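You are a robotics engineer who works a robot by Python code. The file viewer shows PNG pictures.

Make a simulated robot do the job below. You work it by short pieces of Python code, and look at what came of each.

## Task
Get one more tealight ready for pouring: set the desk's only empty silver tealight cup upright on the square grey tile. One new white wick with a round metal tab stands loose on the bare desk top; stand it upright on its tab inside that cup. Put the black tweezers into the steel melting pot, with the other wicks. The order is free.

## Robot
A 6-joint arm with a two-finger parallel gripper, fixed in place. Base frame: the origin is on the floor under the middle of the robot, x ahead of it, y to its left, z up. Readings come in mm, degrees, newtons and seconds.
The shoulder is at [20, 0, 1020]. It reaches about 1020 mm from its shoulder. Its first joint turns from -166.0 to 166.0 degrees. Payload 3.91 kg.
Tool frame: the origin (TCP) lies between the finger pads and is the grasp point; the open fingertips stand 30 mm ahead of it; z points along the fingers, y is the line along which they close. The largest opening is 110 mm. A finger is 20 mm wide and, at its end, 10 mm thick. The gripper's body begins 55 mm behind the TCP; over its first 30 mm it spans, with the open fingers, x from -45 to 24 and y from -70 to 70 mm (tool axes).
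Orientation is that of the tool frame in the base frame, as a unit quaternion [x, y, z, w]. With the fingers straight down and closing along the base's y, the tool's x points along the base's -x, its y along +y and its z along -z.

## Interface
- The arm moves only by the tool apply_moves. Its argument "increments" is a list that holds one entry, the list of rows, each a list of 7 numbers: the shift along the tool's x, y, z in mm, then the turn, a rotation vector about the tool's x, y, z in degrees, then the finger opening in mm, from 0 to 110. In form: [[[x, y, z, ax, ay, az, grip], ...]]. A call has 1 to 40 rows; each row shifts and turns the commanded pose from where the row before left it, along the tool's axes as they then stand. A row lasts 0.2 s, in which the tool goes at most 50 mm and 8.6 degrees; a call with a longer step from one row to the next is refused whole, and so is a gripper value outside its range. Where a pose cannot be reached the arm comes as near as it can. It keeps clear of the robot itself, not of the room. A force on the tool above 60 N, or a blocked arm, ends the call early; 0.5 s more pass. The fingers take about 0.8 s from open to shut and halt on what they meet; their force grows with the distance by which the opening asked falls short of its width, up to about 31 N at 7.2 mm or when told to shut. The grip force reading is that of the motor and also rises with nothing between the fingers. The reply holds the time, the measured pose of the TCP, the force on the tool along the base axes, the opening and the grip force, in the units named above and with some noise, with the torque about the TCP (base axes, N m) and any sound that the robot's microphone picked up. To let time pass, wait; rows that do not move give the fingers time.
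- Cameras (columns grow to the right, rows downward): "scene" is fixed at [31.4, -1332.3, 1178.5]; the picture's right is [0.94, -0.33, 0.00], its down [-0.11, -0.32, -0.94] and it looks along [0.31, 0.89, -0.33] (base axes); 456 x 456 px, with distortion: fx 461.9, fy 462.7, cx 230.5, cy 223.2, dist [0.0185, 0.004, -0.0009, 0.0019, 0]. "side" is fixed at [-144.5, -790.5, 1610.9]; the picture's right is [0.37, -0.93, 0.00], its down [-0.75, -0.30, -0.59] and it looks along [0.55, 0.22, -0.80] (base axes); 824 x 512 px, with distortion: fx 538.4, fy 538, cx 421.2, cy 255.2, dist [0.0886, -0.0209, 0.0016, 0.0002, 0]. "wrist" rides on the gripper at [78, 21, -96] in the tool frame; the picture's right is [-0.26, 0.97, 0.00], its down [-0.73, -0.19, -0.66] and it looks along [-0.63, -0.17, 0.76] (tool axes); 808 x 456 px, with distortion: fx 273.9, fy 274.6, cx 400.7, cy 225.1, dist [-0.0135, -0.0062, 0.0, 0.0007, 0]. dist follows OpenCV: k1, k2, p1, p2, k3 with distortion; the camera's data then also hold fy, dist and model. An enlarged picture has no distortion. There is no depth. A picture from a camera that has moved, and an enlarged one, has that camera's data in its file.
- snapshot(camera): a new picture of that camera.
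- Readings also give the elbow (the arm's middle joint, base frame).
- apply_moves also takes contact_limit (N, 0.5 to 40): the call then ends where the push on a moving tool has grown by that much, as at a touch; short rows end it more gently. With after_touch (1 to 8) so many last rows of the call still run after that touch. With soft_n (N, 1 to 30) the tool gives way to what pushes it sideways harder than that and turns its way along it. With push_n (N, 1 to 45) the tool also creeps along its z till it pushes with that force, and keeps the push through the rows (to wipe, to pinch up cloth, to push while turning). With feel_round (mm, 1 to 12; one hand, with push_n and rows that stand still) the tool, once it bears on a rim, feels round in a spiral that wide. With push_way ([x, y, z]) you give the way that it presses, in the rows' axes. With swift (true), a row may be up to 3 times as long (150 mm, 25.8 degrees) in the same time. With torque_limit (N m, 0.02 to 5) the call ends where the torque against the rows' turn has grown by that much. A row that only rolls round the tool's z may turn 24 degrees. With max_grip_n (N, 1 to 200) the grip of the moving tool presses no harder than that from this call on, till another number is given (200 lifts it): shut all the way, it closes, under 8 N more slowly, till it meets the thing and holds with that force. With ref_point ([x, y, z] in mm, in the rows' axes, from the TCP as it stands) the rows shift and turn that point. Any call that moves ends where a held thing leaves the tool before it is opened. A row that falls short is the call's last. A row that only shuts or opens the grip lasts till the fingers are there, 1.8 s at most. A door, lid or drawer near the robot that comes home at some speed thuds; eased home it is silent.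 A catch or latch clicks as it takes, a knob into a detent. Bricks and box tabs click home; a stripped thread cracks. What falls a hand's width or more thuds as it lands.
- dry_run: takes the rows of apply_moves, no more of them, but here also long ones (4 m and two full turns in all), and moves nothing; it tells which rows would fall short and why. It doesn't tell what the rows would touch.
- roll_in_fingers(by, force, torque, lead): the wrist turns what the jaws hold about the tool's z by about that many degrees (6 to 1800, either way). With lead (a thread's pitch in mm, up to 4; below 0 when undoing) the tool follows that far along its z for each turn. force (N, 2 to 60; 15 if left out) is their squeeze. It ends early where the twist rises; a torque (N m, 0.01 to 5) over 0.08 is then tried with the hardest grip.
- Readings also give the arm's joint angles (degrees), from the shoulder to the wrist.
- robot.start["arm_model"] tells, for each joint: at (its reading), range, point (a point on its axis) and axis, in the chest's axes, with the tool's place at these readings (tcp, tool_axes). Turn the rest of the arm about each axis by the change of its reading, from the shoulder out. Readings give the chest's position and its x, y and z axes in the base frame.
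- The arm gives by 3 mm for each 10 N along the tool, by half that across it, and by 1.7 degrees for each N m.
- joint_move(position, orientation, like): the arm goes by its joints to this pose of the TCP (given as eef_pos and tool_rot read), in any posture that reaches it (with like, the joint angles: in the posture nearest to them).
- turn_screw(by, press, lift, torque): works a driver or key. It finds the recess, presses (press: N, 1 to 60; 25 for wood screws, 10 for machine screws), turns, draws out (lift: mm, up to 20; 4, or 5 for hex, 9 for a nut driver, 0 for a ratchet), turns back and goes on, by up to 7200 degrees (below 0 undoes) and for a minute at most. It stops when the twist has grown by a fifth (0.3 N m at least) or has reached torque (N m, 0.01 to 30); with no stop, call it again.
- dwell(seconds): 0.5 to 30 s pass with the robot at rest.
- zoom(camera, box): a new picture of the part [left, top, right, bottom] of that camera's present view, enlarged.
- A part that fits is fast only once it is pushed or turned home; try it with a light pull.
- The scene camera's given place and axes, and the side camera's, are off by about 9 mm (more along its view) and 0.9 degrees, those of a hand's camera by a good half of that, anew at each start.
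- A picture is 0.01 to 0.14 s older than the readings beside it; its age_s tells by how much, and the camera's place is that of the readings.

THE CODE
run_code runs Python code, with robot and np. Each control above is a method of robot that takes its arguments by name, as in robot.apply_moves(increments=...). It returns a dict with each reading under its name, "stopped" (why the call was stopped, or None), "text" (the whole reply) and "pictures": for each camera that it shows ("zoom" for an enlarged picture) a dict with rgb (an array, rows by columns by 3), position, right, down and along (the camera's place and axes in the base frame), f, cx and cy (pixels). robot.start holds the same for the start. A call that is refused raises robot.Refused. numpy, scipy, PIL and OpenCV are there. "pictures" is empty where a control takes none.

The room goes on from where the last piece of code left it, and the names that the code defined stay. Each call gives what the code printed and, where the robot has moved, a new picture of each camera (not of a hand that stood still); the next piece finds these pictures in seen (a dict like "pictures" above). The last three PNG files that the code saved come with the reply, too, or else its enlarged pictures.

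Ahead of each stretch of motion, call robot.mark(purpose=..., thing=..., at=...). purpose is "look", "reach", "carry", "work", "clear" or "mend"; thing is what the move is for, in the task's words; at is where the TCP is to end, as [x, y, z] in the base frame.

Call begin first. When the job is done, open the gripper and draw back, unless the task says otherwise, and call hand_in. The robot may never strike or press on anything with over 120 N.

Request:
begin()

```text
The code runs in /workdir/runs/start0.
time: 0.0
eef_pos: [368.2, -260.0, 1137.1]
tool_rot: [0.0, 1.0, 0.0, 0.0]
ft_force: [-1.2, -0.5, -0.3]
wrist_torque: [0.01, 0.01, -0.03]
gripper_width: 109.9
gripper_force: 0.1
joint angles: [36.8, 10.2, 0.0, 89.4, 0.0, 80.3, -36.8]
elbow: [56.7, -27.4, 1437.7]
chest position: [-0.9, 0.3, 1019.9]
chest axes: [[1.0, 0.0, 0.0], [0.0, 1.0, 0.0], [0.0, 0.0, 1.0]]
at 0 s; pictures: scene, wrist, side
```

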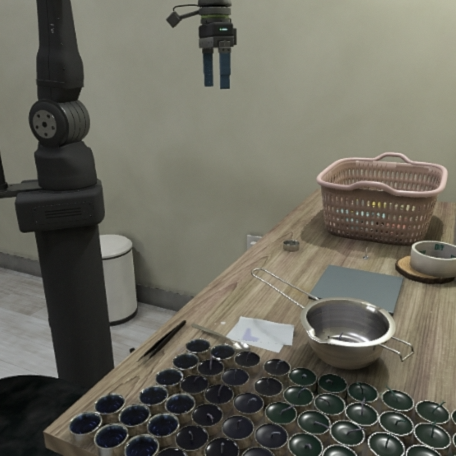

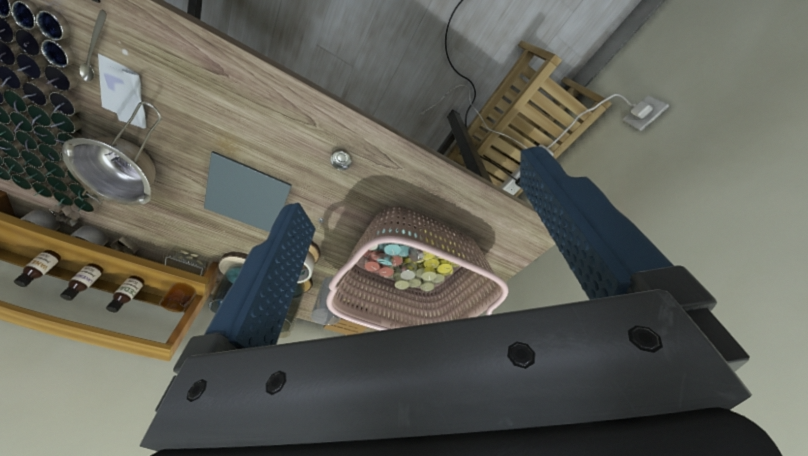

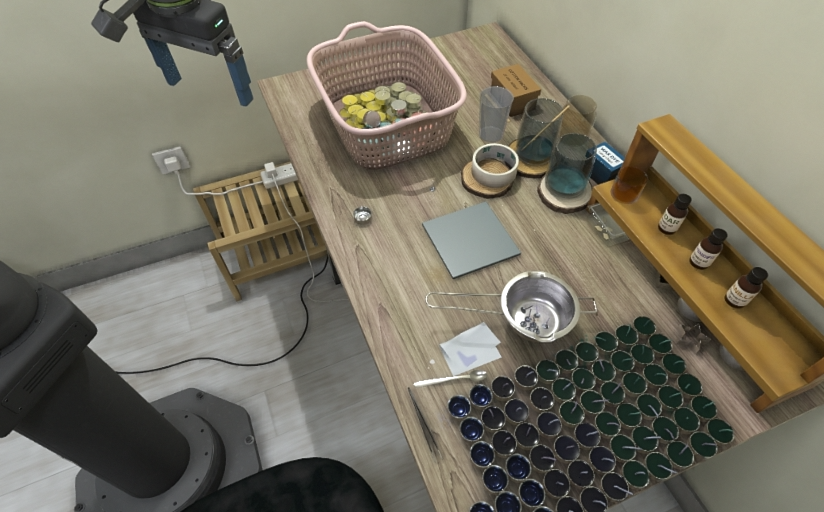

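```python
print(robot.start.keys())
print(robot.start['arm_model'])
for k,p in robot.start['pictures'].items():
    print(k,{a:b for a,b in p.items() if a!='rgb'})
from PIL import Image
def Z(cam,box,name):
    r=robot.zoom(camera=cam,box=box)
    p=r['pictures']['zoom']
    Image.fromarray(p['rgb']).save(name+'.png')
    return p
z1=Z('side',[330,160,460,240],'z1')
z2=Z('scene',[270,215,390,295],'z2')
z3=Z('side',[380,340,520,470],'z3')
print({a:b for a,b in z1.items() if a!='rgb'}, z1['rgb'].shape)
```

```text
dict_keys(['stopped', 'text', 'time', 'eef_pos', 'tool_rot', 'ft_force', 'wrist_torque', 'gripper_width', 'gripper_force', 'joint angles', 'elbow', 'chest position', 'chest axes', 'pictures', 'arm_model'])
{'at': [36.78, 10.22, 0.0, 89.44, -0.01, 80.35, -36.78], 'range': [[-164.0, 164.0], [-84.0, 118.0], [0.0, 0.0], [2.0, 152.0], [-164.0, 164.0], [-115.0, 115.0], [-172.0, 172.0]], 'point': [[20.0, 0.0, -170.0], [20.0, 0.0, 0.0], [37.9, -13.4, 124.0], [56.0, -26.9, 418.7], [153.1, -99.5, 367.6], [367.8, -260.0, 322.0], [367.8, -260.0, 252.0]], 'axis': [[0.0, 0.0, -1.0], [0.5987, 0.8009, 0.0], [0.0, 0.0, 0.0], [0.5987, 0.8009, 0.0], [0.7896, -0.5903, -0.1677], [0.5987, 0.801, -0.0002], [-0.0001, -0.0001, -1.0]], 'slides': [False, False, False, False, False, False, False], 'tcp': [367.8, -260.0, 117.0], 'tool_axes': [[-1.0, -0.0001, 0.0001], [-0.0001, 1.0, -0.0001], [-0.0001, -0.0001, -1.0]]}
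scene {'position': array([   31.4, -1332.3,  1178.5]), 'right': array([ 0.9431, -0.3325,  0.    ]), 'down': array([-0.1113, -0.3157, -0.9423]), 'along': array([ 0.3133,  0.8887, -0.3347]), 'f': 461.9, 'cx': 230.5, 'cy': 223.2, 'fy': 462.7, 'dist': array([ 0.0185,  0.004 , -0.0009,  0.0019,  0.    ]), 'model': 'radial', 'age_s': 0.118}
wrist {'position': array([ 289.7, -239. , 1230.8]), 'right': array([2.574e-01, 9.663e-01, 4.000e-04]), 'down': array([ 0.7292, -0.1945,  0.6561]), 'along': array([ 0.634 , -0.1687, -0.7547]), 'f': 273.9, 'cx': 400.7, 'cy': 225.1, 'fy': 274.6, 'dist': array([-0.0135, -0.0062,  0.    ,  0.0007,  0.    ]), 'model': 'radial', 'age_s': 0.039}
side {'position': array([-144.5, -790.5, 1610.9]), 'right': array([ 0.3727, -0.9279,  0.    ]), 'down': array([-0.7468, -0.2999, -0.5936]), 'along': array([ 0.5509,  0.2213, -0.8047]), 'f': 538.4, 'cx': 421.2, 'cy': 255.2, 'fy': 538.0, 'dist': array([ 0.0886, -0.0209,  0.0016,  0.0002,  0.    ]), 'model': 'radial', 'age_s': 0.101}
{'position': array([-144.5, -790.5, 1610.9]), 'right': array([ 0.3727, -0.9279,  0.    ]), 'down': array([-0.7468, -0.2999, -0.5936]), 'along': array([ 0.5509,  0.2213, -0.8047]), 'f': 3418.4, 'cx': 577.6, 'cy': 605.6, 'age_s': 0.101} (511, 824, 3)
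at 0 s; pictures: z1.png, z2.png, z3.png
```

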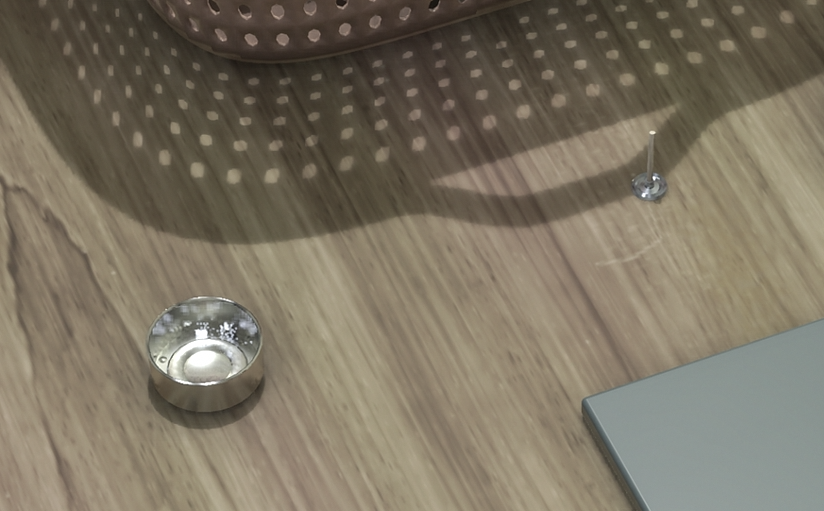

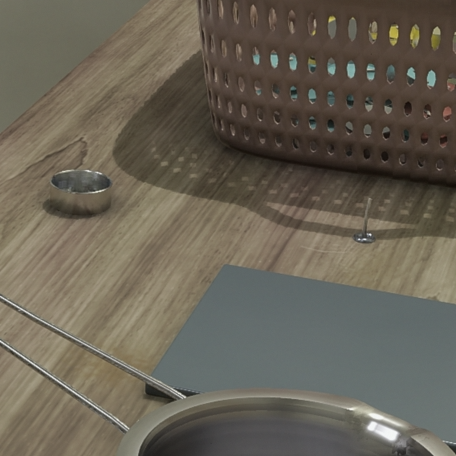

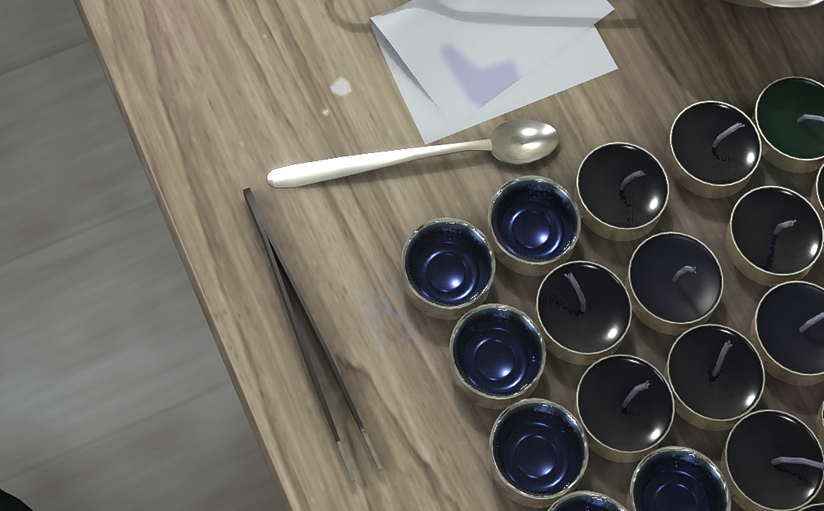

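```python
z4=Z('side',[410,190,610,350],'z4')
z5=Z('scene',[125,300,215,390],'z5')
z6=Z('scene',[240,245,430,385],'z6')
```

```text
at 0 s; pictures: z4.png, z5.png, z6.png
```

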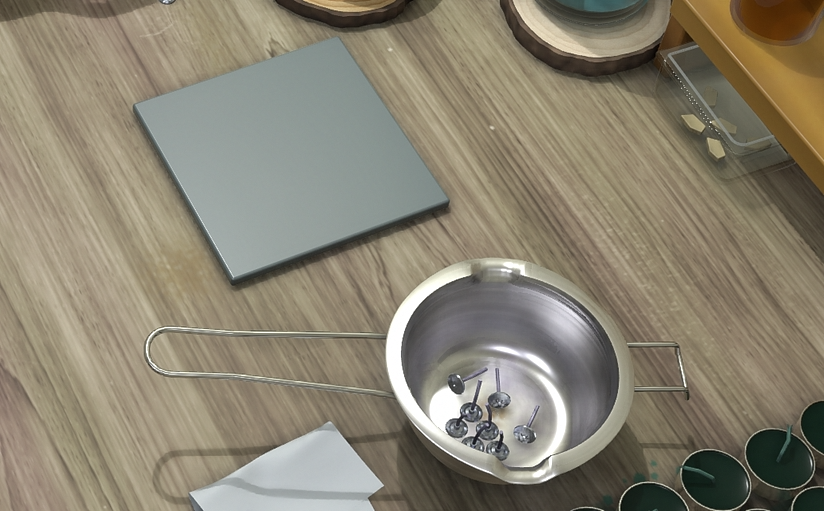

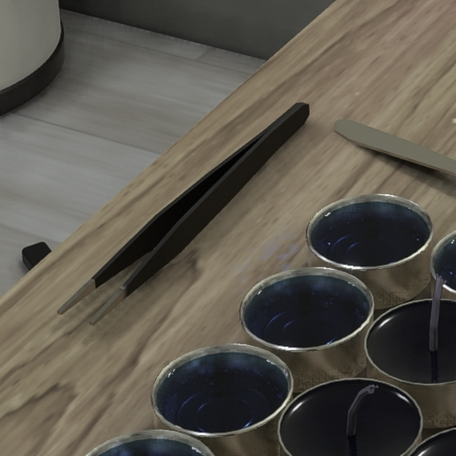

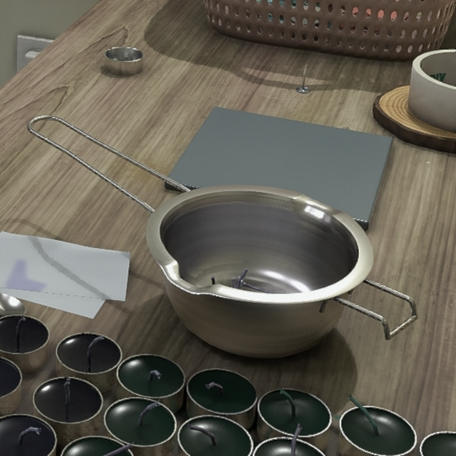

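```python
z7=Z('wrist',[190,130,370,240],'z7')
z8=Z('wrist',[40,0,260,220],'z8')
z9=Z('side',[490,260,600,350],'z9')
```

```text
at 0 s; pictures: z7.png, z8.png, z9.png
```

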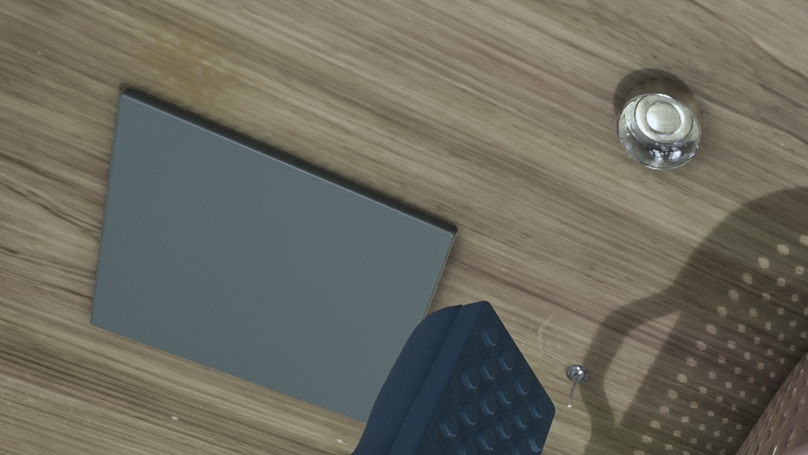

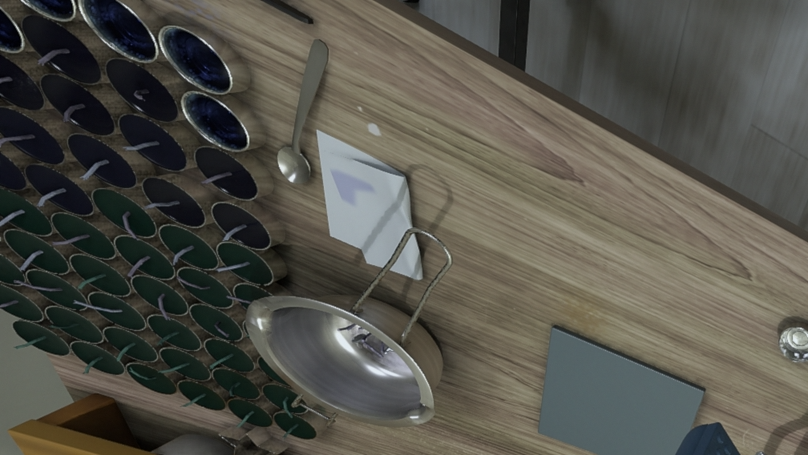

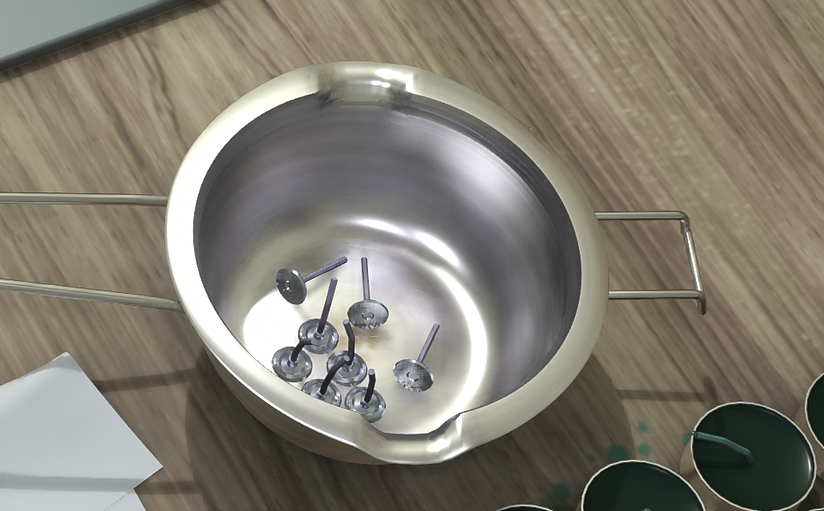

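```python
from scipy.spatial.transform import Rotation as Rot
from scipy.optimize import least_squares
import cv2
def ray(p,u,v):
    if 'dist' in p:
        K=np.array([[p['f'],0,p['cx']],[0,p['fy'],p['cy']],[0,0,1]])
        x,y=cv2.undistortPoints(np.array([[[u,v]]],float),K,np.array(p['dist']))[0,0]
    else:
        x=(u-p['cx'])/p['f'];y=(v-p['cy'])/p['f']
    d=x*p['right']+y*p['down']+p['along']
    return np.array(p['position'],float),d/np.linalg.norm(d)
def tri(obs):
    A=np.zeros((3,3));b=np.zeros(3);rs=[]
    for p,u,v in obs:
        o,d=ray(p,u,v);M=np.eye(3)-np.outer(d,d);A+=M;b+=M@o;rs.append((o,M))
    X=np.linalg.solve(A,b)
    return X,[round(float(np.linalg.norm(M@(X-o))),1) for o,M in rs]
def onz(p,u,v,z):
    o,d=ray(p,u,v);return o+d*(z-o[2])/d[2]
for p,c in [(z1,'side'),(z2,'scene'),(z3,'side'),(z4,'side'),(z5,'scene'),(z6,'scene'),(z7,'wrist'),(z8,'wrist'),(z9,'side')]: p['cam']=c
O={
'tab':[(z1,649,186),(z2,364,237),(z7,577,373)],
'wtop':[(z1,652,132),(z2,368,198),(z7,570,405)],
'cuprim':[(z1,205,340),(z2,81,181),(z7,659,131)],
'tA':[(z1,585,400),(z2,225,265),(z7,456,232)],
'tB':[(z4,232,279),(z2,146,380),(z7,122,93)],
'tC':[(z4,449,202),(z6,369,222),(z7,91,322)],
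'tD':[(z4,338,38),(z6,392,137)],
'twend':[(z3,247,189),(z5,303,104),(z8,312,21)],
'tip1':[(z3,353,481),(z5,59,312)],
'tip2':[(z3,380,469),(z5,92,322)],
'spoon':[(z3,267,179),(z5,335,126),(z8,320,39)],
'paper1':[(z3,617,69),(z6,94,318),(z8,331,236)],
'paper2':[(z4,330,421),(z6,130,252),(z8,422,280)],
'hook1':[(z9,686,217),(z6,413,300)],
'hook2':[(z9,701,295),(z6,386,322)],
}
for k,o in O.items():
    X,r=tri(o);print(k,X.round(1),r)
```

```text
tab [ 633.7 -516.5  748.6] [12.7, 11.6, 3.8]
wtop [ 635.2 -515.9  773.5] [12.0, 10.7, 3.4]
cuprim [ 500.9 -408.8  762.1] [10.2, 9.9, 3.2]
tA [ 530.6 -532.   753.4] [10.7, 10.4, 3.5]
tB [ 423.3 -638.1  755.1] [10.3, 9.4, 4.3]
tC [ 530.5 -745.6  754.6] [13.0, 11.8, 4.8]
tD [ 647.4 -630.7  745.1] [11.5, 11.5]
twend [ 184.4 -642.1  752.3] [6.1, 6.0, 4.0]
tip1 [  92.2 -719.6  739.5] [2.1, 2.1]
tip2 [ 100.7 -727.8  739.4] [2.3, 2.3]
spoon [ 193.1 -649.1  747.5] [7.4, 7.2, 5.2]
paper1 [ 300.1 -772.9  747.1] [9.9, 8.8, 5.6]
paper2 [ 351.7 -722.3  754.6] [9.2, 8.2, 4.5]
hook1 [ 452.9 -886.7  791.2] [8.8, 8.8]
hook2 [ 427.  -896.5  789. ] [8.1, 8.1]
at 0 s; pictures: none, as the robot has not moved
```

```python
def corr(p,c):
    # c: 6 params: shift in camera axes (right,down,along), rotation vec deg in camera axes
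    Rm=np.array([p['right'],p['down'],p['along']]).T
    U,S,Vt=np.linalg.svd(Rm);Rm=U@Vt
    q=dict(p);q['position']=np.array(p['position'])+Rm@c[:3]
    R2=Rm@Rot.from_rotvec(np.radians(c[3:])).as_matrix()
    q['right'],q['down'],q['along']=R2.T
    return q
def proj(p,X):
    d=np.array(X)-p['position'];z=d@p['along'];x=d@p['right']/z;y=d@p['down']/z
    if 'dist' in p:
        k1,k2,p1,p2,k3=p['dist'];r2=x*x+y*y;s=1+k1*r2+k2*r2*r2+k3*r2**3
        x,y=x*s+2*p1*x*y+p2*(r2+2*x*x),y*s+p1*(r2+2*y*y)+2*p2*x*y
    return np.array([p['cx']+p['f']*x,p['cy']+p.get('fy',p['f'])*y]).T
F0={'scene':461.9,'side':538.4,'wrist':273.9}
def BA(O,extra=None,verbose=True):
    names=list(O);cams=['scene','side','wrist']
    x0=np.concatenate([np.zeros(18)]+[tri(O[k])[0] for k in names])
    sig=np.array([5,5,8,.55,.55,.55]*2+[3,3,4,.3,.3,.3])
    def res(x):
        r=list(x[:18]/sig)
        P={k:x[18+3*i:21+3*i] for i,k in enumerate(names)}
        for k in names:
            for p,u,v in O[k]:
                ci=cams.index(p['cam']);q=corr(p,x[6*ci:6*ci+6])
                s=max(1.5,0.3*p['f']/F0[p['cam']])
                if p['cam']=='wrist': s=max(s,0.5*p['f']/np.linalg.norm(P[k]-p['position']))
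                r+=list((proj(q,P[k])-[u,v])/s)
        if extra: r+=extra(P)
        return np.array(r)
    s=least_squares(res,x0,loss='soft_l1',f_scale=2)
    C={c:s.x[6*i:6*i+6] for i,c in enumerate(cams)}
    P={k:s.x[18+3*i:21+3*i] for i,k in enumerate(names)}
    cov=np.linalg.inv(s.jac.T@s.jac);sd=np.sqrt(np.diag(cov))
    if verbose:
        for c in C: print(c,C[c].round(2))
        for i,k in enumerate(names): print(k,P[k].round(1),sd[18+3*i:21+3*i].round(1),[np.round(proj(corr(p,C[p['cam']]),P[k])-[u,v],1).tolist() for p,u,v in O[k]])
    return C,P
def ex(P):
    return [(P['tA'][2]-P[k][2])/0.5 for k in ['tB','tC','tD']]+[(P['hook1'][2]-P['hook2'][2])/1]
C,P=BA(O,ex)
for a,b in ['AB','BC','CD','DA']: print(np.linalg.norm(P['t'+a]-P['t'+b]))
```

```text
scene [-0.07  1.31 10.65  0.1  -0.43  0.42]
side [  0.94   0.03 -12.8    0.24   0.46  -0.03]
wrist [-0.24  0.14  0.85 -0.05  0.15  0.14]
tab [ 631.9 -517.1  751. ] [5.4 3.9 5.9] [[0.9, 0.3], [-0.7, -0.3], [0.5, 0.2]]
wtop [ 633.6 -516.5  775.8] [5.4 3.8 5.7] [[-0.3, 0.6], [0.8, -0.7], [0.0, -0.4]]
cuprim [ 499.6 -409.5  764.4] [4.6 3.4 5.7] [[0.1, -0.5], [-0.3, 0.4], [-0.1, -0.0]]
tA [ 529.  -532.9  756.1] [4.6 3.8 5.4] [[-1.1, -0.6], [-0.4, -0.3], [-1.5, 1.2]]
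tB [ 422.4 -639.3  756.3] [4.  3.9 5.3] [[0.4, 0.1], [0.1, 0.4], [0.5, -0.5]]
tC [ 529.  -746.5  756.2] [4.6 4.6 5.4] [[1.0, -0.2], [-1.4, 0.6], [0.5, 0.2]]
tD [ 635.3 -639.1  756.2] [5.4 4.4 5.4] [[-0.1, -0.4], [-0.1, 1.0]]
twend [ 183.9 -643.8  753.8] [3.6 3.8 5. ] [[-1.9, -0.1], [1.6, 0.8], [-1.7, -0.2]]
tip1 [  88.8 -728.8  752.5] [3.7 4.1 4.9] [[0.1, -0.3], [-0.2, 0.1]]
tip2 [  97.1 -737.   752.6] [3.7 4.1 4.9] [[0.2, -0.6], [-0.4, 0.2]]
spoon [ 192.6 -650.7  748.3] [3.6 3.8 5.1] [[0.8, 2.8], [0.1, -1.7], [1.6, 0.3]]
paper1 [ 299.  -774.5  748.6] [3.7 4.5 5.2] [[0.8, -0.5], [-1.0, -0.0], [0.5, -0.6]]
paper2 [ 350.7 -723.9  756.1] [3.8 4.3 5.2] [[-0.7, -0.4], [0.7, 0.5], [-0.7, -0.4]]
hook1 [ 440.7 -894.1  805.1] [4.  5.2 4.8] [[-0.4, 0.0], [0.3, 0.7]]
hook2 [ 414.5 -904.1  804.5] [3.9 5.3 4.7] [[0.2, 0.4], [0.2, -1.0]]
150.60267736794572
151.16031581704874
151.18096841656364
150.3020539760822
at 0 s; pictures: none, as the robot has not moved
```

```python
def cc(p): return corr(p,C[p['cam']])
def fitcircle(obs,x0,fixz=None):
    def res(x):
        z=x[2] if fixz is None else fixz
        r=[]
        for p,pts in obs:
            for u,v in pts:
                t=np.linspace(0,2*np.pi,1440)
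                X=np.c_[x[0]+x[3]*np.cos(t),x[1]+x[3]*np.sin(t),np.full_like(t,z)]
                uv=proj(p,X);i=np.argmin(np.linalg.norm(uv-[u,v],axis=1));j=(i+1)%1439
                tt=uv[j]-uv[i-1];tt/=np.linalg.norm(tt)+1e-9
                d=np.array([u,v])-uv[i]
                r.append(tt[0]*d[1]-tt[1]*d[0])
        return r
    s=least_squares(res,x0,diff_step=1e-5);return s.x.round(2),np.round(s.fun,1)
print('pot outer',fitcircle([(cc(z9),[(166,230),(196,145),(270,85),(480,95),(560,160),(607,270),(575,365),(500,430),(300,415),(205,340)]),(cc(z6),[(146,232),(180,196),(240,186),(350,220),(372,260),(340,293),(270,303),(160,266)])],[400,-800,810,70]))
print('pot inner',fitcircle([(cc(z9),[(193,230),(222,152),(285,104),(470,114),(545,178),(581,270),(555,345),(490,402),(300,392),(225,325)]),(cc(z6),[(160,232),(190,201),(240,193),(340,225),(358,258),(330,285),(270,294)])],[400,-800,810,60]))
print('cup',fitcircle([(cc(z1),[(147,343),(205,296),(263,338),(205,384),(165,309),(245,308),(165,373),(247,370)]),(cc(z2),[(51,180),(112,182),(81,170),(81,192)]),(cc(z7),[(618,128),(659,93),(700,133),(660,170)])],[500,-410,764,19]))
for u,v in [(368,314),(413,375),(291,286),(318,336),(292,364),(347,368),(365,403),(321,395)]:
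    print('pot wick',onz(cc(z9),u,v,753).round(0))
S=dict(robot.start['pictures']['side']);S['cam']='side'
SC=dict(robot.start['pictures']['scene']);SC['cam']='scene'
za=Z('side',[295,10,535,210],'za');za['cam']='side'
zb=Z('scene',[305,140,456,291],'zb');zb['cam']='scene'
zc=Z('side',[385,380,465,460],'zc');zc['cam']='side'
```

```text
pot outer (array([ 393.56, -809.18,  806.5 ,   67.87]), array([ 0.4, -2.3,  0.1,  3.2,  1. ,  0.9, -4.6,  2.4, -1.2,  0.1,  1.4,
       -0.7, -0.1, -0.5, -1.6, -0.8,  0.7,  4.7]))
pot inner (array([ 393.65, -809.12,  806.44,   59.52]), array([ 0.1, -1.6, -0.3,  2.6,  1. ,  2.2, -3.5, -0.3,  2.4,  0.1,  0.9,
       -1. , -1.1, -2. , -0.9, -1.2,  0.1]))
cup (array([ 499.73, -409.56,  764.39,   19.14]), array([ 0.4,  0.2, -0.2,  0.6,  1. , -1.5,  0.1,  1.4, -1.1, -0. ,  0.1,
       -1.1, -1.3, -0.4, -1.1,  1.9]))
pot wick [ 402. -811.  753.]
pot wick [ 386. -830.  753.]
pot wick [ 403. -785.  753.]
pot wick [ 388. -798.  753.]
pot wick [ 375. -793.  753.]
pot wick [ 380. -810.  753.]
pot wick [ 370. -818.  753.]
pot wick [ 368. -805.  753.]
at 0 s; pictures: za.png, zb.png, zc.png
```

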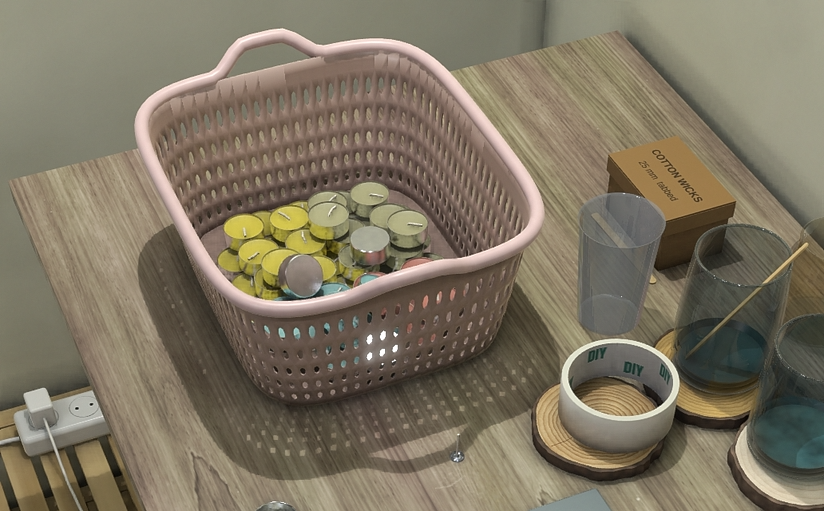

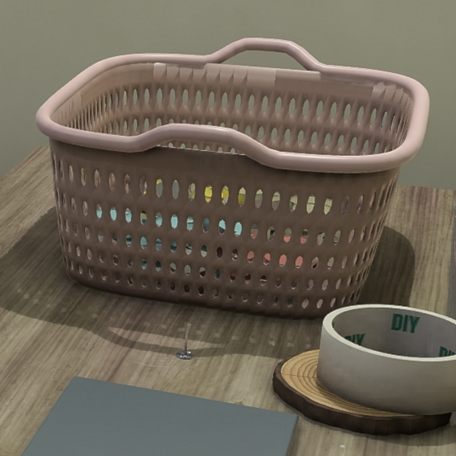

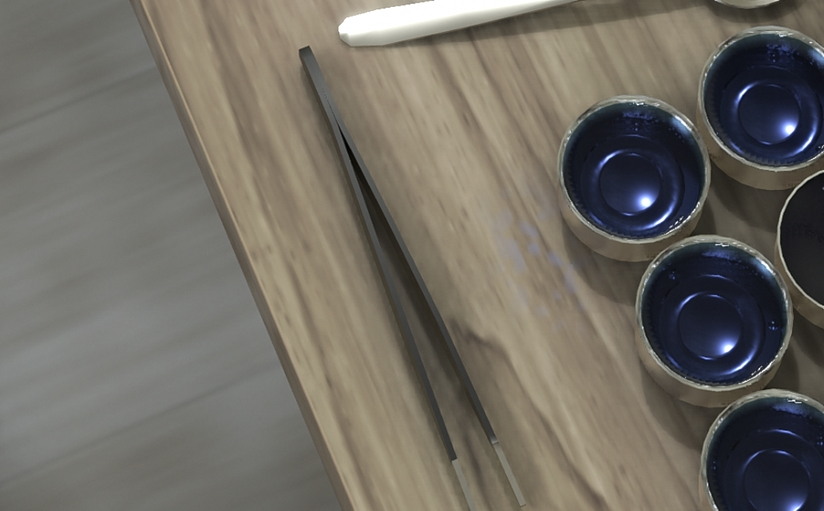

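```python
print('handle near',tri([(cc(za),405,272),(cc(zb),195,130)]))
print('handle far',tri([(cc(za),268,35),(cc(zb),262,43)]))
print('handle near L',tri([(cc(za),345,300),(cc(zb),130,144)]))
print('handle near R',tri([(cc(za),468,264),(cc(zb),283,161)]))
for u,v in [(240,300),(275,308),(520,240),(537,210),(190,235),(143,125)]:
    print('rim',onz(cc(za),u,v,895).round(0))
print('tape',fitcircle([(cc(za),[(560,380),(615,340),(679,380),(620,423)]),(cc(zb),[(322,325),(400,304),(400,357)])],[700,-600,800,40]))
for u,v in [(634,168),(714,310),(778,468)]:
    print('candle',onz(cc(zc),u,v,764).round(0))
print('spoon end',onz(cc(zc),339,33,749))
for u,v in [(130,0),(340,511),(145,0),(357,511)]:
    print('edge',onz(cc(zc),u,v,748).round(0))
for u,v,z in [(304,48,754),(338,120,757),(454,459,754),(494,441,754),(385,280,757),(412,275,757)]:
    print('tw',onz(cc(zc),u,v,z).round(1))
print(tri([(cc(zc),454,459),(cc(z5),93,279)]),tri([(cc(zc),494,441),(cc(z5),124,286)]))
zd=Z('scene',[132,310,196,374],'zd');zd['cam']='scene'
ze=Z('side',[415,170,455,200],'ze');ze['cam']='side'
zf=Z('scene',[350,240,380,270],'zf');zf['cam']='scene'
```

```text
handle near (array([ 666.50005602, -456.3223904 ,  904.2174164 ]), [1.2, 1.2])
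handle far (array([ 912.50247308, -217.20501   ,  912.52637682]), [3.8, 3.8])
handle near L (array([ 636.99202706, -416.67664421,  886.35015446]), [1.0, 1.0])
handle near R (array([ 721.45438261, -490.12829336,  882.57683724]), [2.3, 2.3])
rim [ 595. -345.  895.]
rim [ 597. -374.  895.]
rim [ 748. -524.  895.]
rim [ 790. -524.  895.]
rim [ 652. -272.  895.]
rim [ 773. -163.  895.]
tape (array([ 719.82, -628.71,  802.11,   49.89]), array([ 0.8, -0.3, -0.1,  1. , -1.2,  0.2, -0. ]))
candle [ 182. -735.  764.]
candle [ 155. -765.  764.]
candle [ 124. -792.  764.]
spoon end [ 193.17142974 -650.34246138  749.        ]
edge [ 182. -596.  748.]
edge [  81. -696.  748.]
edge [ 183. -599.  748.]
edge [  82. -700.  748.]
tw [ 184.  -644.3  754. ]
tw [ 168.1 -660.3  757. ]
tw [ 100.6 -718.   754. ]
tw [ 108.2 -725.5  754. ]
tw [ 134.1 -686.7  757. ]
tw [ 137.8 -692.5  757. ]
(array([ 100.64327466, -717.97574496,  753.83016115]), [0.0, 0.0]) (array([ 108.40946498, -725.46147656,  754.3208931 ]), [0.3, 0.3])
at 0 s; pictures: zd.png, ze.png, zf.png
```

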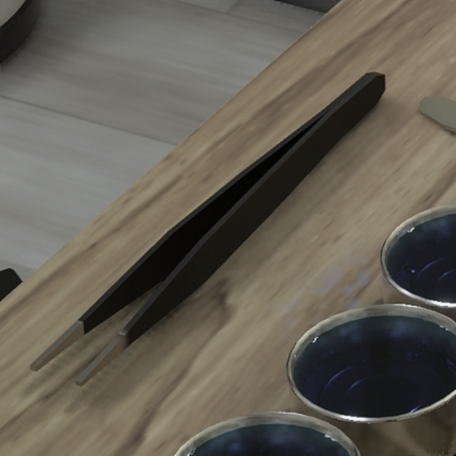

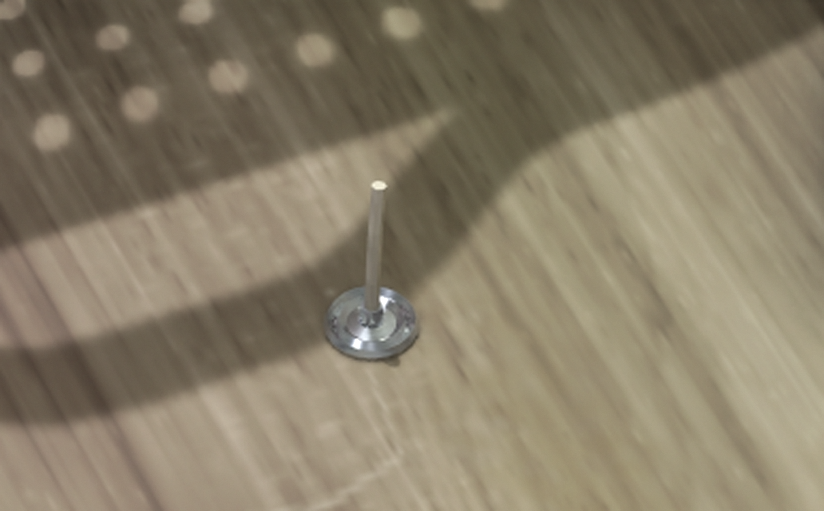

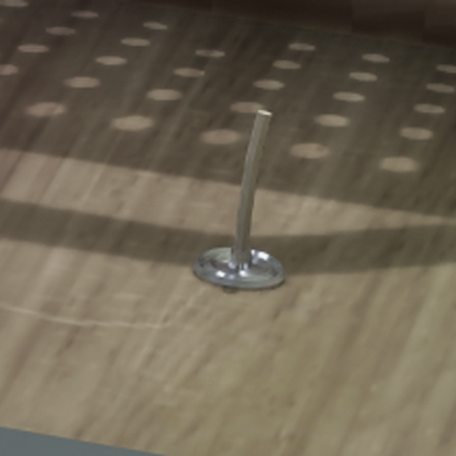

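```python
zg=Z('wrist',[250,130,590,260],'zg');zg['cam']='wrist'
zh=Z('side',[80,0,270,120],'zh');zh['cam']='side'
zi=Z('scene',[155,0,255,100],'zi');zi['cam']='scene'
print(zg['position'],z7['position'],z8['position'])
R0=Rot.from_quat([0,1,0,0]).as_matrix();p0=np.array([368.0,-260,1137.0])
from PIL import ImageDraw
def overlay(p,pts,name,col=(255,0,0),r=2):
    im=Image.fromarray(p['rgb']).copy();d=ImageDraw.Draw(im)
    for X in pts:
        u,v=proj(p,X);d.ellipse([u-r,v-r,u+r,v+r],outline=col)
    im.save(name+'.png')
tips=[p0+R0@np.array([x,y,30]) for x in(-10,10) for y in(-65,-55,55,65)]
overlay(cc(zg),tips,'zg');overlay(cc(zh),tips,'zh');overlay(cc(zi),tips,'zi')
```

```text
[ 289.7 -239.  1230.8] [ 289.7 -239.  1230.8] [ 289.7 -239.  1230.8]
at 0 s; pictures: zg.png, zh.png, zi.png
```

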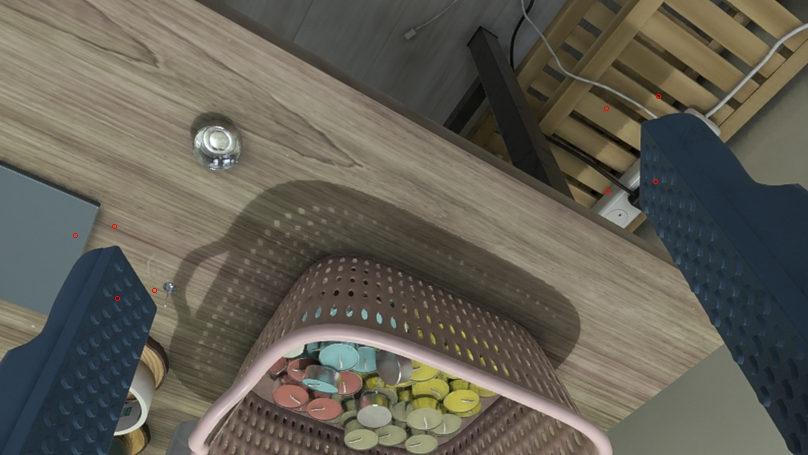

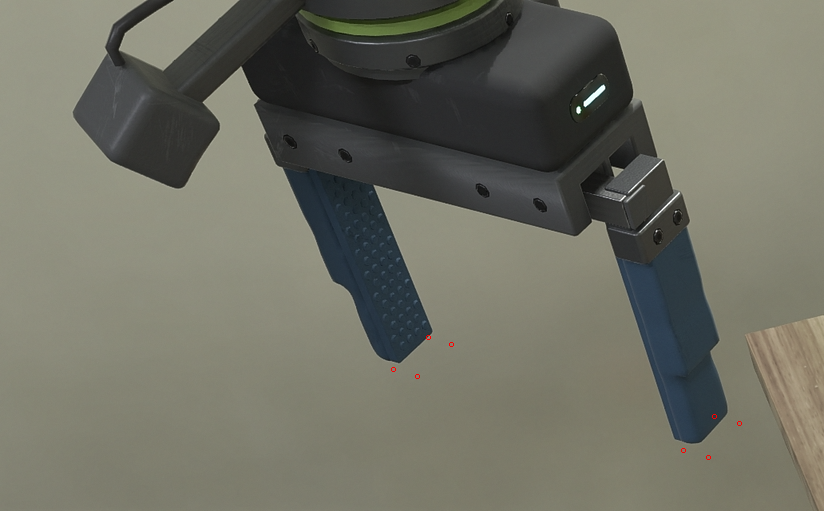

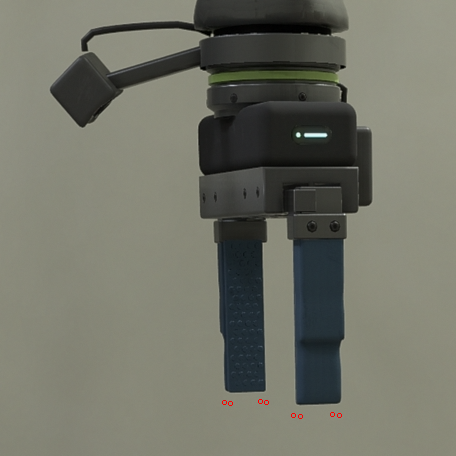

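```python
zj=Z('wrist',[260,190,350,240],'zj');zj['cam']='wrist'
zk=Z('wrist',[490,138,580,188],'zk');zk['cam']='wrist'
zl=Z('side',[155,55,265,120],'zl');zl['cam']='side'
```

```text
at 0 s; pictures: zj.png, zk.png, zl.png
```

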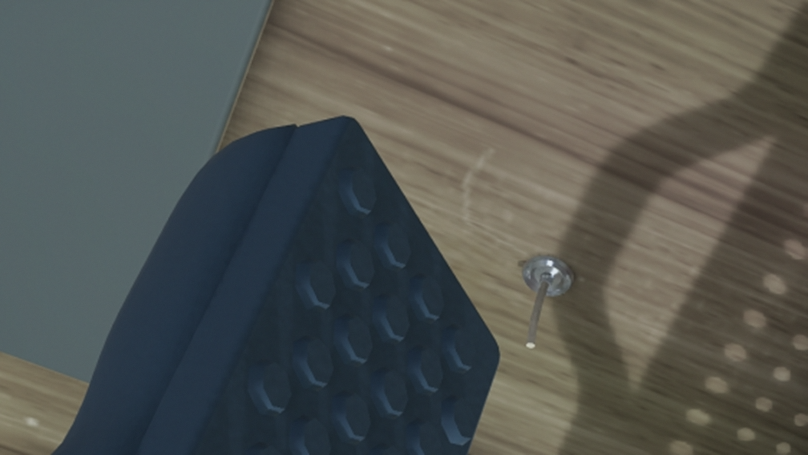

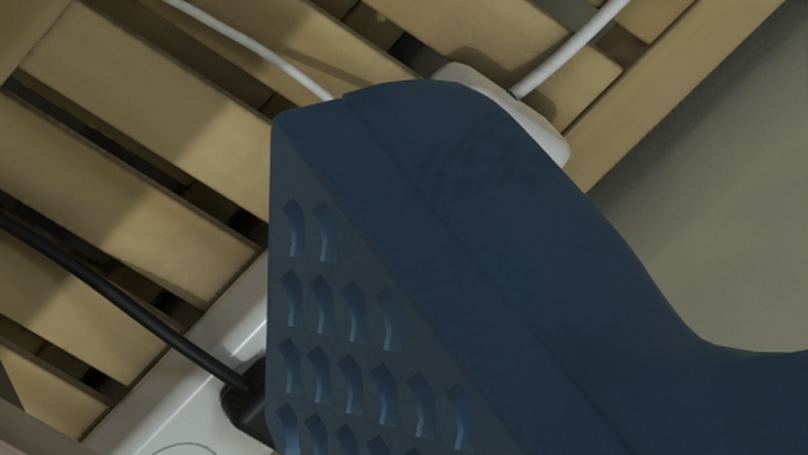

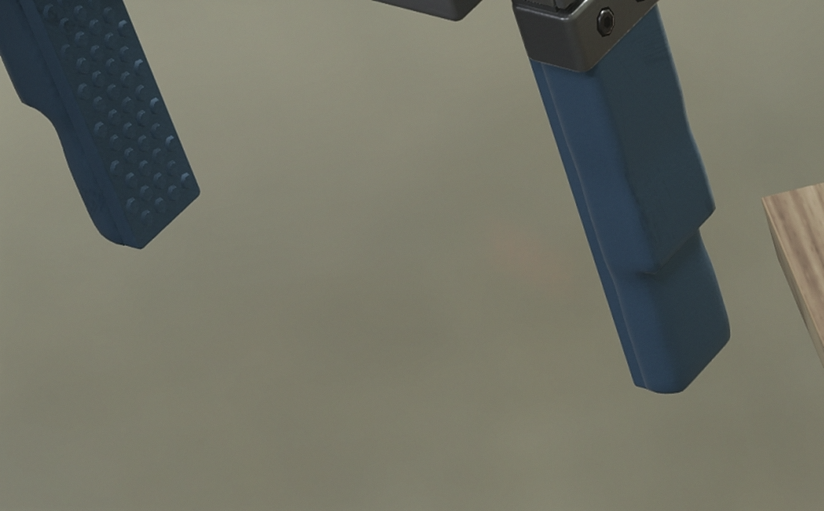

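```python
O['tab']=[(ze,371,321),(zf,239,267),(zj,547,276)]
O['wtop']=[(ze,379,185),(zf,264,113),(zj,530,345)]
# finger obs: (pic,u,v, tcp, R, sx, sy, width)
FO=[(zj,353,115,p0,R0,1,-1,110),(zj,501,351,p0,R0,-1,-1,110),(zk,271,117,p0,R0,1,1,110),(zk,265,425,p0,R0,-1,1,110),
(zl,142,250,p0,R0,1,1,110),(zl,201,193,p0,R0,-1,1,110),(zl,635,386,p0,R0,1,-1,110),
(zi,229.5,392,p0,R0,1,1,110),(zi,265.5,391,p0,R0,-1,1,110)]
def BA2(O,FO,extra=None,verbose=True,show=None):
    names=list(O);cams=['scene','side','wrist']
    x0=np.concatenate([np.zeros(18)]+[tri(O[k])[0] for k in names]+[np.zeros(3)])
    sig=np.array([5,5,10,.55,.55,.55]*2+[3,3,5,.33,.33,.33])
    def fres(x):
        r=[]
        for p,u,v,t,R,sx,sy,w in FO:
            ci=cams.index(p['cam']);q=corr(p,x[6*ci:6*ci+6])
            X=t+R@np.array([sx*(10+x[-3]),sy*(w/2+x[-2]),30+x[-1]])
            s=0.35*p['f']/((X-p['position'])@p['along'])*(1 if p['cam']=='wrist' else 2)
            r+=list((proj(q,X)-[u,v])/s)
        return r
    def res(x):
        r=list(x[:18]/sig)+list(x[-3:]/[1,0.5,0.5])
        P={k:x[18+3*i:21+3*i] for i,k in enumerate(names)}
        cache={}
        for k in names:
            for p,u,v in O[k]:
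                ci=cams.index(p['cam'])
                if id(p) not in cache: cache[id(p)]=corr(p,x[6*ci:6*ci+6])
                q=cache[id(p)]
                s=max(1.2,0.2*p['f']/F0[p['cam']])
                if p['cam']=='wrist': s=max(s,0.5*p['f']/np.linalg.norm(x0[18+3*names.index(k):21+3*names.index(k)]-p['position']))
                r+=list((proj(q,P[k])-[u,v])/s)
        r+=fres(x)
        if extra: r+=extra(P)
        return np.array(r)
    s=least_squares(res,x0,loss='soft_l1',f_scale=2)
    C={c:s.x[6*i:6*i+6] for i,c in enumerate(cams)}
    P={k:s.x[18+3*i:21+3*i] for i,k in enumerate(names)}
    cov=np.linalg.inv(s.jac.T@s.jac);sd=np.sqrt(np.diag(cov))
    if verbose:
        for c in C: print(c,C[c].round(2))
        print('finger',s.x[-3:].round(2),np.round(fres(s.x),1))
        for i,k in enumerate(names):
            if show is None or k in show: print(k,P[k].round(1),sd[18+3*i:21+3*i].round(1),[np.round(proj(corr(p,C[p['cam']]),P[k])-[u,v],1).tolist() for p,u,v in O[k]])
    return C,P
def ex(P):
    L=[np.linalg.norm(P['t'+a]-P['t'+b]) for a,b in ['AB','BC','CD','DA']]
    return [(P['tA'][2]-P[k][2])/0.3 for k in ['tB','tC','tD']]+[(P['hook1'][2]-P['hook2'][2])/1]+[(l-np.mean(L))/0.5 for l in L]+[(P['tab'][2]-1-P['paper1'][2])/1,(P['spoon'][2]-1-P['paper1'][2])/1.5]
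C,P=BA2(O,FO,ex)
```

```text
scene [-1.83  3.85 18.72  0.05 -0.39  0.56]
side [ 1.18 -1.98 -3.78 -0.07  0.44  0.2 ]
wrist [-3.25 -3.89  7.11  0.07 -0.02  0.13]
finger [-0.38  0.62 -0.13] [-0.2 -0.3  0.2 -0.1 -0.  -0.  -0.   0.2  0.3 -0.1  0.5  0.1 -0.5 -0.2
  0.3  0.1 -0.5  0. ]
tab [ 627.3 -519.1  748.3] [2.2 2.4 2.8] [[2.0, 0.2], [-0.1, -0.7], [0.8, -0.9]]
wtop [ 629.3 -518.9  772.5] [2.2 2.4 2.7] [[1.7, 0.6], [0.2, -1.8], [0.7, -1.0]]
cuprim [ 496.2 -412.1  762.2] [1.5 1.6 2.7] [[-0.4, 0.3], [-0.1, 0.3], [-0.2, 0.8]]
tA [ 525.  -534.5  753.9] [1.7 2.4 2.8] [[-1.6, -0.4], [-0.3, -0.3], [-2.0, 1.8]]
tB [ 419.5 -639.6  754.1] [1.4 3.  2.8] [[0.4, 0.4], [0.4, 1.0], [0.4, -0.1]]
tC [ 524.5 -745.8  753.9] [2.  3.8 2.8] [[0.3, -0.4], [-1.8, 0.7], [0.2, 0.1]]
tD [ 629.9 -640.3  753.9] [2.5 3.2 2.8] [[0.1, -0.5], [0.1, 1.2]]
twend [ 183.3 -643.3  752.2] [1.9 2.9 2.8] [[-1.8, 0.1], [1.7, 0.5], [-1.4, -0.2]]
tip1 [  88.9 -727.2  750.9] [2.5 3.4 3. ] [[0.1, -0.4], [-0.3, 0.1]]
tip2 [  97.1 -735.4  751. ] [2.4 3.5 3. ] [[0.2, -0.7], [-0.5, 0.2]]
spoon [ 191.7 -650.2  746.8] [1.9 2.9 2.8] [[1.0, 3.2], [0.0, -2.0], [1.6, 0.2]]
paper1 [ 296.9 -773.2  746.8] [1.7 3.8 2.8] [[0.7, -0.6], [-1.1, 0.1], [0.4, -0.5]]
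paper2 [ 348.3 -723.2  754.2] [1.6 3.5 2.8] [[-0.8, -0.4], [0.8, 0.6], [-0.8, -0.3]]
hook1 [ 436.8 -892.3  803. ] [2.1 4.7 2.8] [[-0.2, -0.0], [0.2, 0.6]]
hook2 [ 410.9 -902.1  802.3] [2.  4.7 2.8] [[0.1, 0.3], [0.2, -0.9]]
at 0 s; pictures: none, as the robot has not moved
```

```python
from scipy.spatial.transform import Slerp
def RY(yaw,tilt=0):
    return Rot.from_euler('z',yaw,degrees=True).as_matrix()@R0@Rot.from_euler('y',tilt,degrees=True).as_matrix()
cmd={'p':p0.copy(),'R':R0.copy(),'g':110.0}
def bez(pts,t):
    pts=[np.array(p,float) for p in pts]
    while len(pts)>1: pts=[a*(1-t)+b*t for a,b in zip(pts,pts[1:])]
    return pts[0]
def plan(ctrl,R=None,g=None,n=None,vmax=40,rspan=(0,1),gspan=(0,1)):
    pts=[cmd['p']]+list(ctrl);R=cmd['R'] if R is None else R;g=cmd['g'] if g is None else g
    ts=np.linspace(0,1,400);X=np.array([bez(pts,t) for t in ts]);L=np.r_[0,np.cumsum(np.linalg.norm(np.diff(X,axis=0),axis=1))]
    ang=np.degrees(Rot.from_matrix(cmd['R'].T@R).magnitude())
    if n is None: n=int(max(3,np.ceil(1.5*L[-1]/vmax),np.ceil(1.5*ang/(rspan[1]-rspan[0])/8)))
    sl=Slerp([0,1],Rot.from_matrix([cmd['R'],R]));out=[]
    for i in range(1,n+1):
        t=i/n;s=3*t*t-2*t**3
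        p=np.array([np.interp(s*L[-1],L,X[:,k]) for k in range(3)]) if L[-1]>1e-6 else X[-1]
        a=np.clip((s-rspan[0])/(rspan[1]-rspan[0]),0,1);b=np.clip((s-gspan[0])/(gspan[1]-gspan[0]),0,1)
        out.append((p,sl(a).as_matrix(),cmd['g']+(g-cmd['g'])*b))
    return out
def rows(poses):
    p,R=cmd['p'],cmd['R'];out=[]
    for q,Q,g in poses:
        out.append([float(a) for a in list(R.T@(q-p))+list(Rot.from_matrix(R.T@Q).as_rotvec(degrees=True))+[g]]);p,R=q,Q
    return out
def run(poses,**kw):
    global last
    r=robot.apply_moves(increments=[rows(poses)],**kw);last=r
    cmd['p'],cmd['R'],cmd['g']=np.array(poses[-1][0]),poses[-1][1],poses[-1][2]
    if r['stopped']:
        cmd['p']=np.array(r['eef_pos'])
    print(r['text']);print('cmd',cmd['p'].round(1),'rot err',Rot.from_matrix(cmd['R'].T@Rot.from_quat(r['tool_rot']).as_matrix()).as_rotvec(degrees=True).round(2))
    return r
tgt=np.array([496.2,-412.1,835])
ps=plan([[440,-350,1020],[496.2,-412.1,920],tgt],RY(45),60,vmax=45,rspan=(0,0.9),gspan=(0,0.8))
print(len(ps),robot.dry_run(increments=[rows(ps)])['text'])
robot.mark(purpose='reach',thing='empty silver tealight cup',at=[496.2,-412.1,780])
r=run(ps)
```

```text
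13 every row is in reach
time: 3.0
eef_pos: [494.9, -411.6, 833.8]
tool_rot: [-0.381, 0.924, 0.0, -0.003]
ft_force: [0.0, 0.0, -0.7]
wrist_torque: [0.03, 0.0, 0.0]
gripper_width: 61.5
gripper_force: 0.0
joint angles: [40.8, 53.5, 0.0, 71.8, -0.3, 54.9, -85.4]
elbow: [260.5, -206.3, 1290.4]
joints allow a turn about the tool's z of: [250.0, -80.0]
chest position: [-0.9, 0.3, 1019.9]
chest axes: [[1.0, 0.0, 0.0], [0.0, 1.0, 0.0], [0.0, 0.0, 1.0]]
cmd [ 496.2 -412.1  835. ] rot err [-0.13  0.32  0.18]
at 3 s; pictures: scene, wrist, side
```

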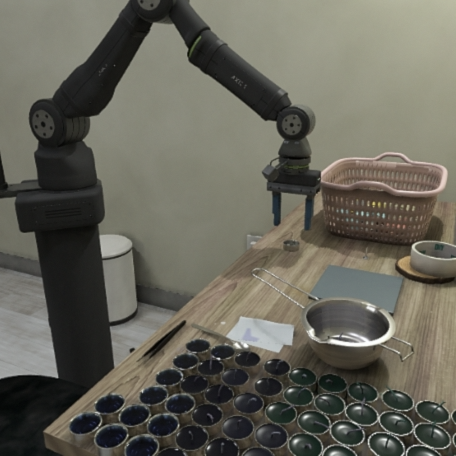

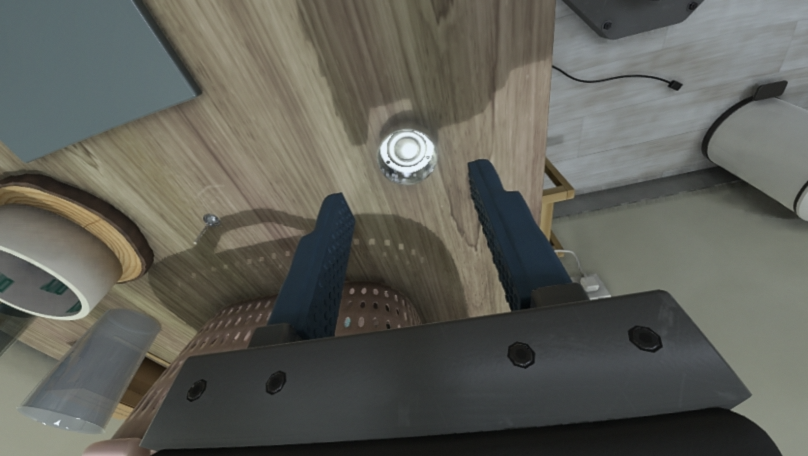

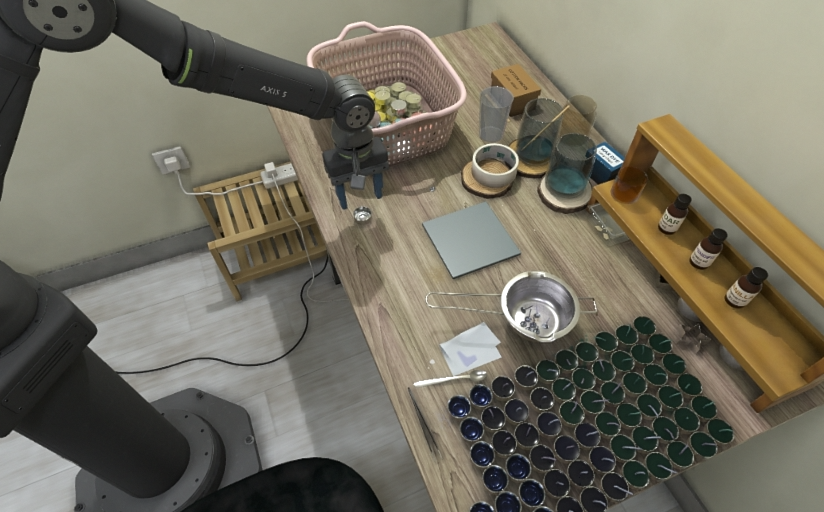

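```python
def Z(cam,box,name):
    r=robot.zoom(camera=cam,box=box)
    p=r['pictures']['zoom'];p['cam']=cam
    Image.fromarray(p['rgb']).save(name+'.png')
    return p
print(robot.snapshot(camera='wrist').keys())
p1=np.array(r['eef_pos']);R1=Rot.from_quat(r['tool_rot']).as_matrix();print(p1,r['tool_rot'])
a1=Z('wrist',[310,110,510,230],'a1')
a2=Z('side',[315,165,415,230],'a2')
a3=Z('scene',[258,190,328,260],'a3')
print(a1['position'],R1.T@(a1['position']-p1), R1.T@a1['along'],R0.T@zj['along'])
```

```text
dict_keys(['stopped', 'text', 'taken', 'pictures'])
[ 494.9 -411.6  833.8] [-0.381, 0.924, 0.0, -0.003]
[ 425.6 -451.5  929.5] [ 77.81208173  20.75985188 -95.22236337] [-0.63441472 -0.16892263  0.75430612] [-0.634  -0.1687  0.7547]
at 3 s; pictures: a1.png, a2.png, a3.png
```

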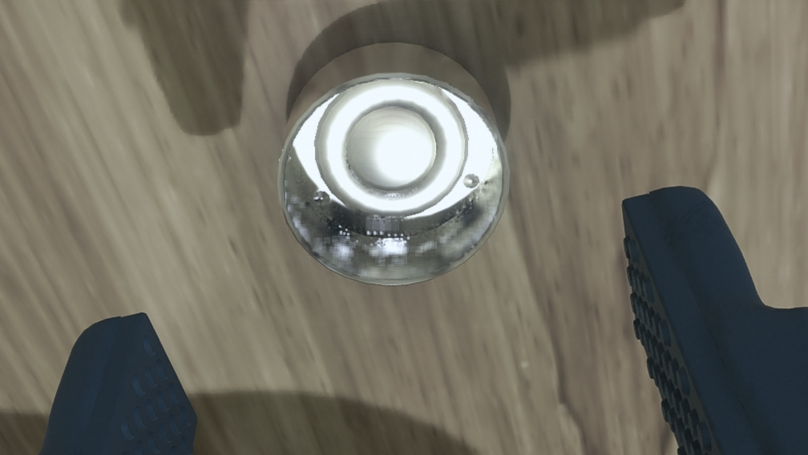

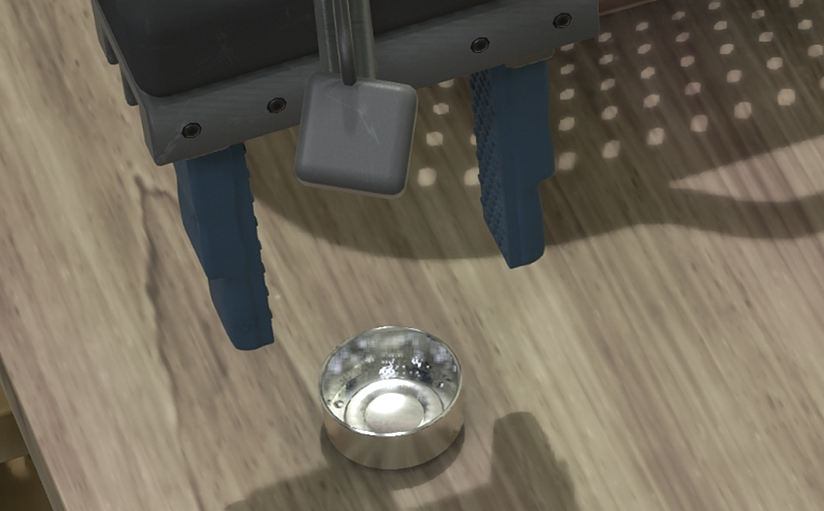

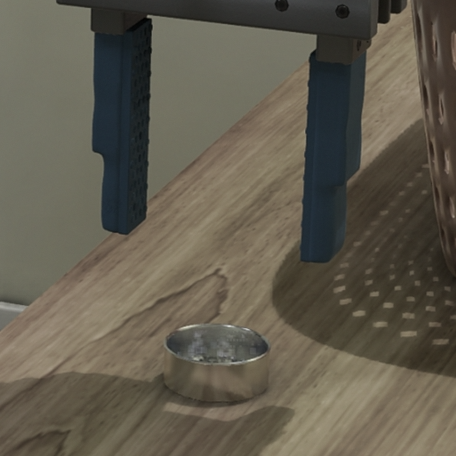

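```python
a4=Z('wrist',[160,200,250,255],'a4')
a5=Z('wrist',[0,60,220,184],'a5')
```

```text
at 3 s; pictures: a4.png, a5.png
```

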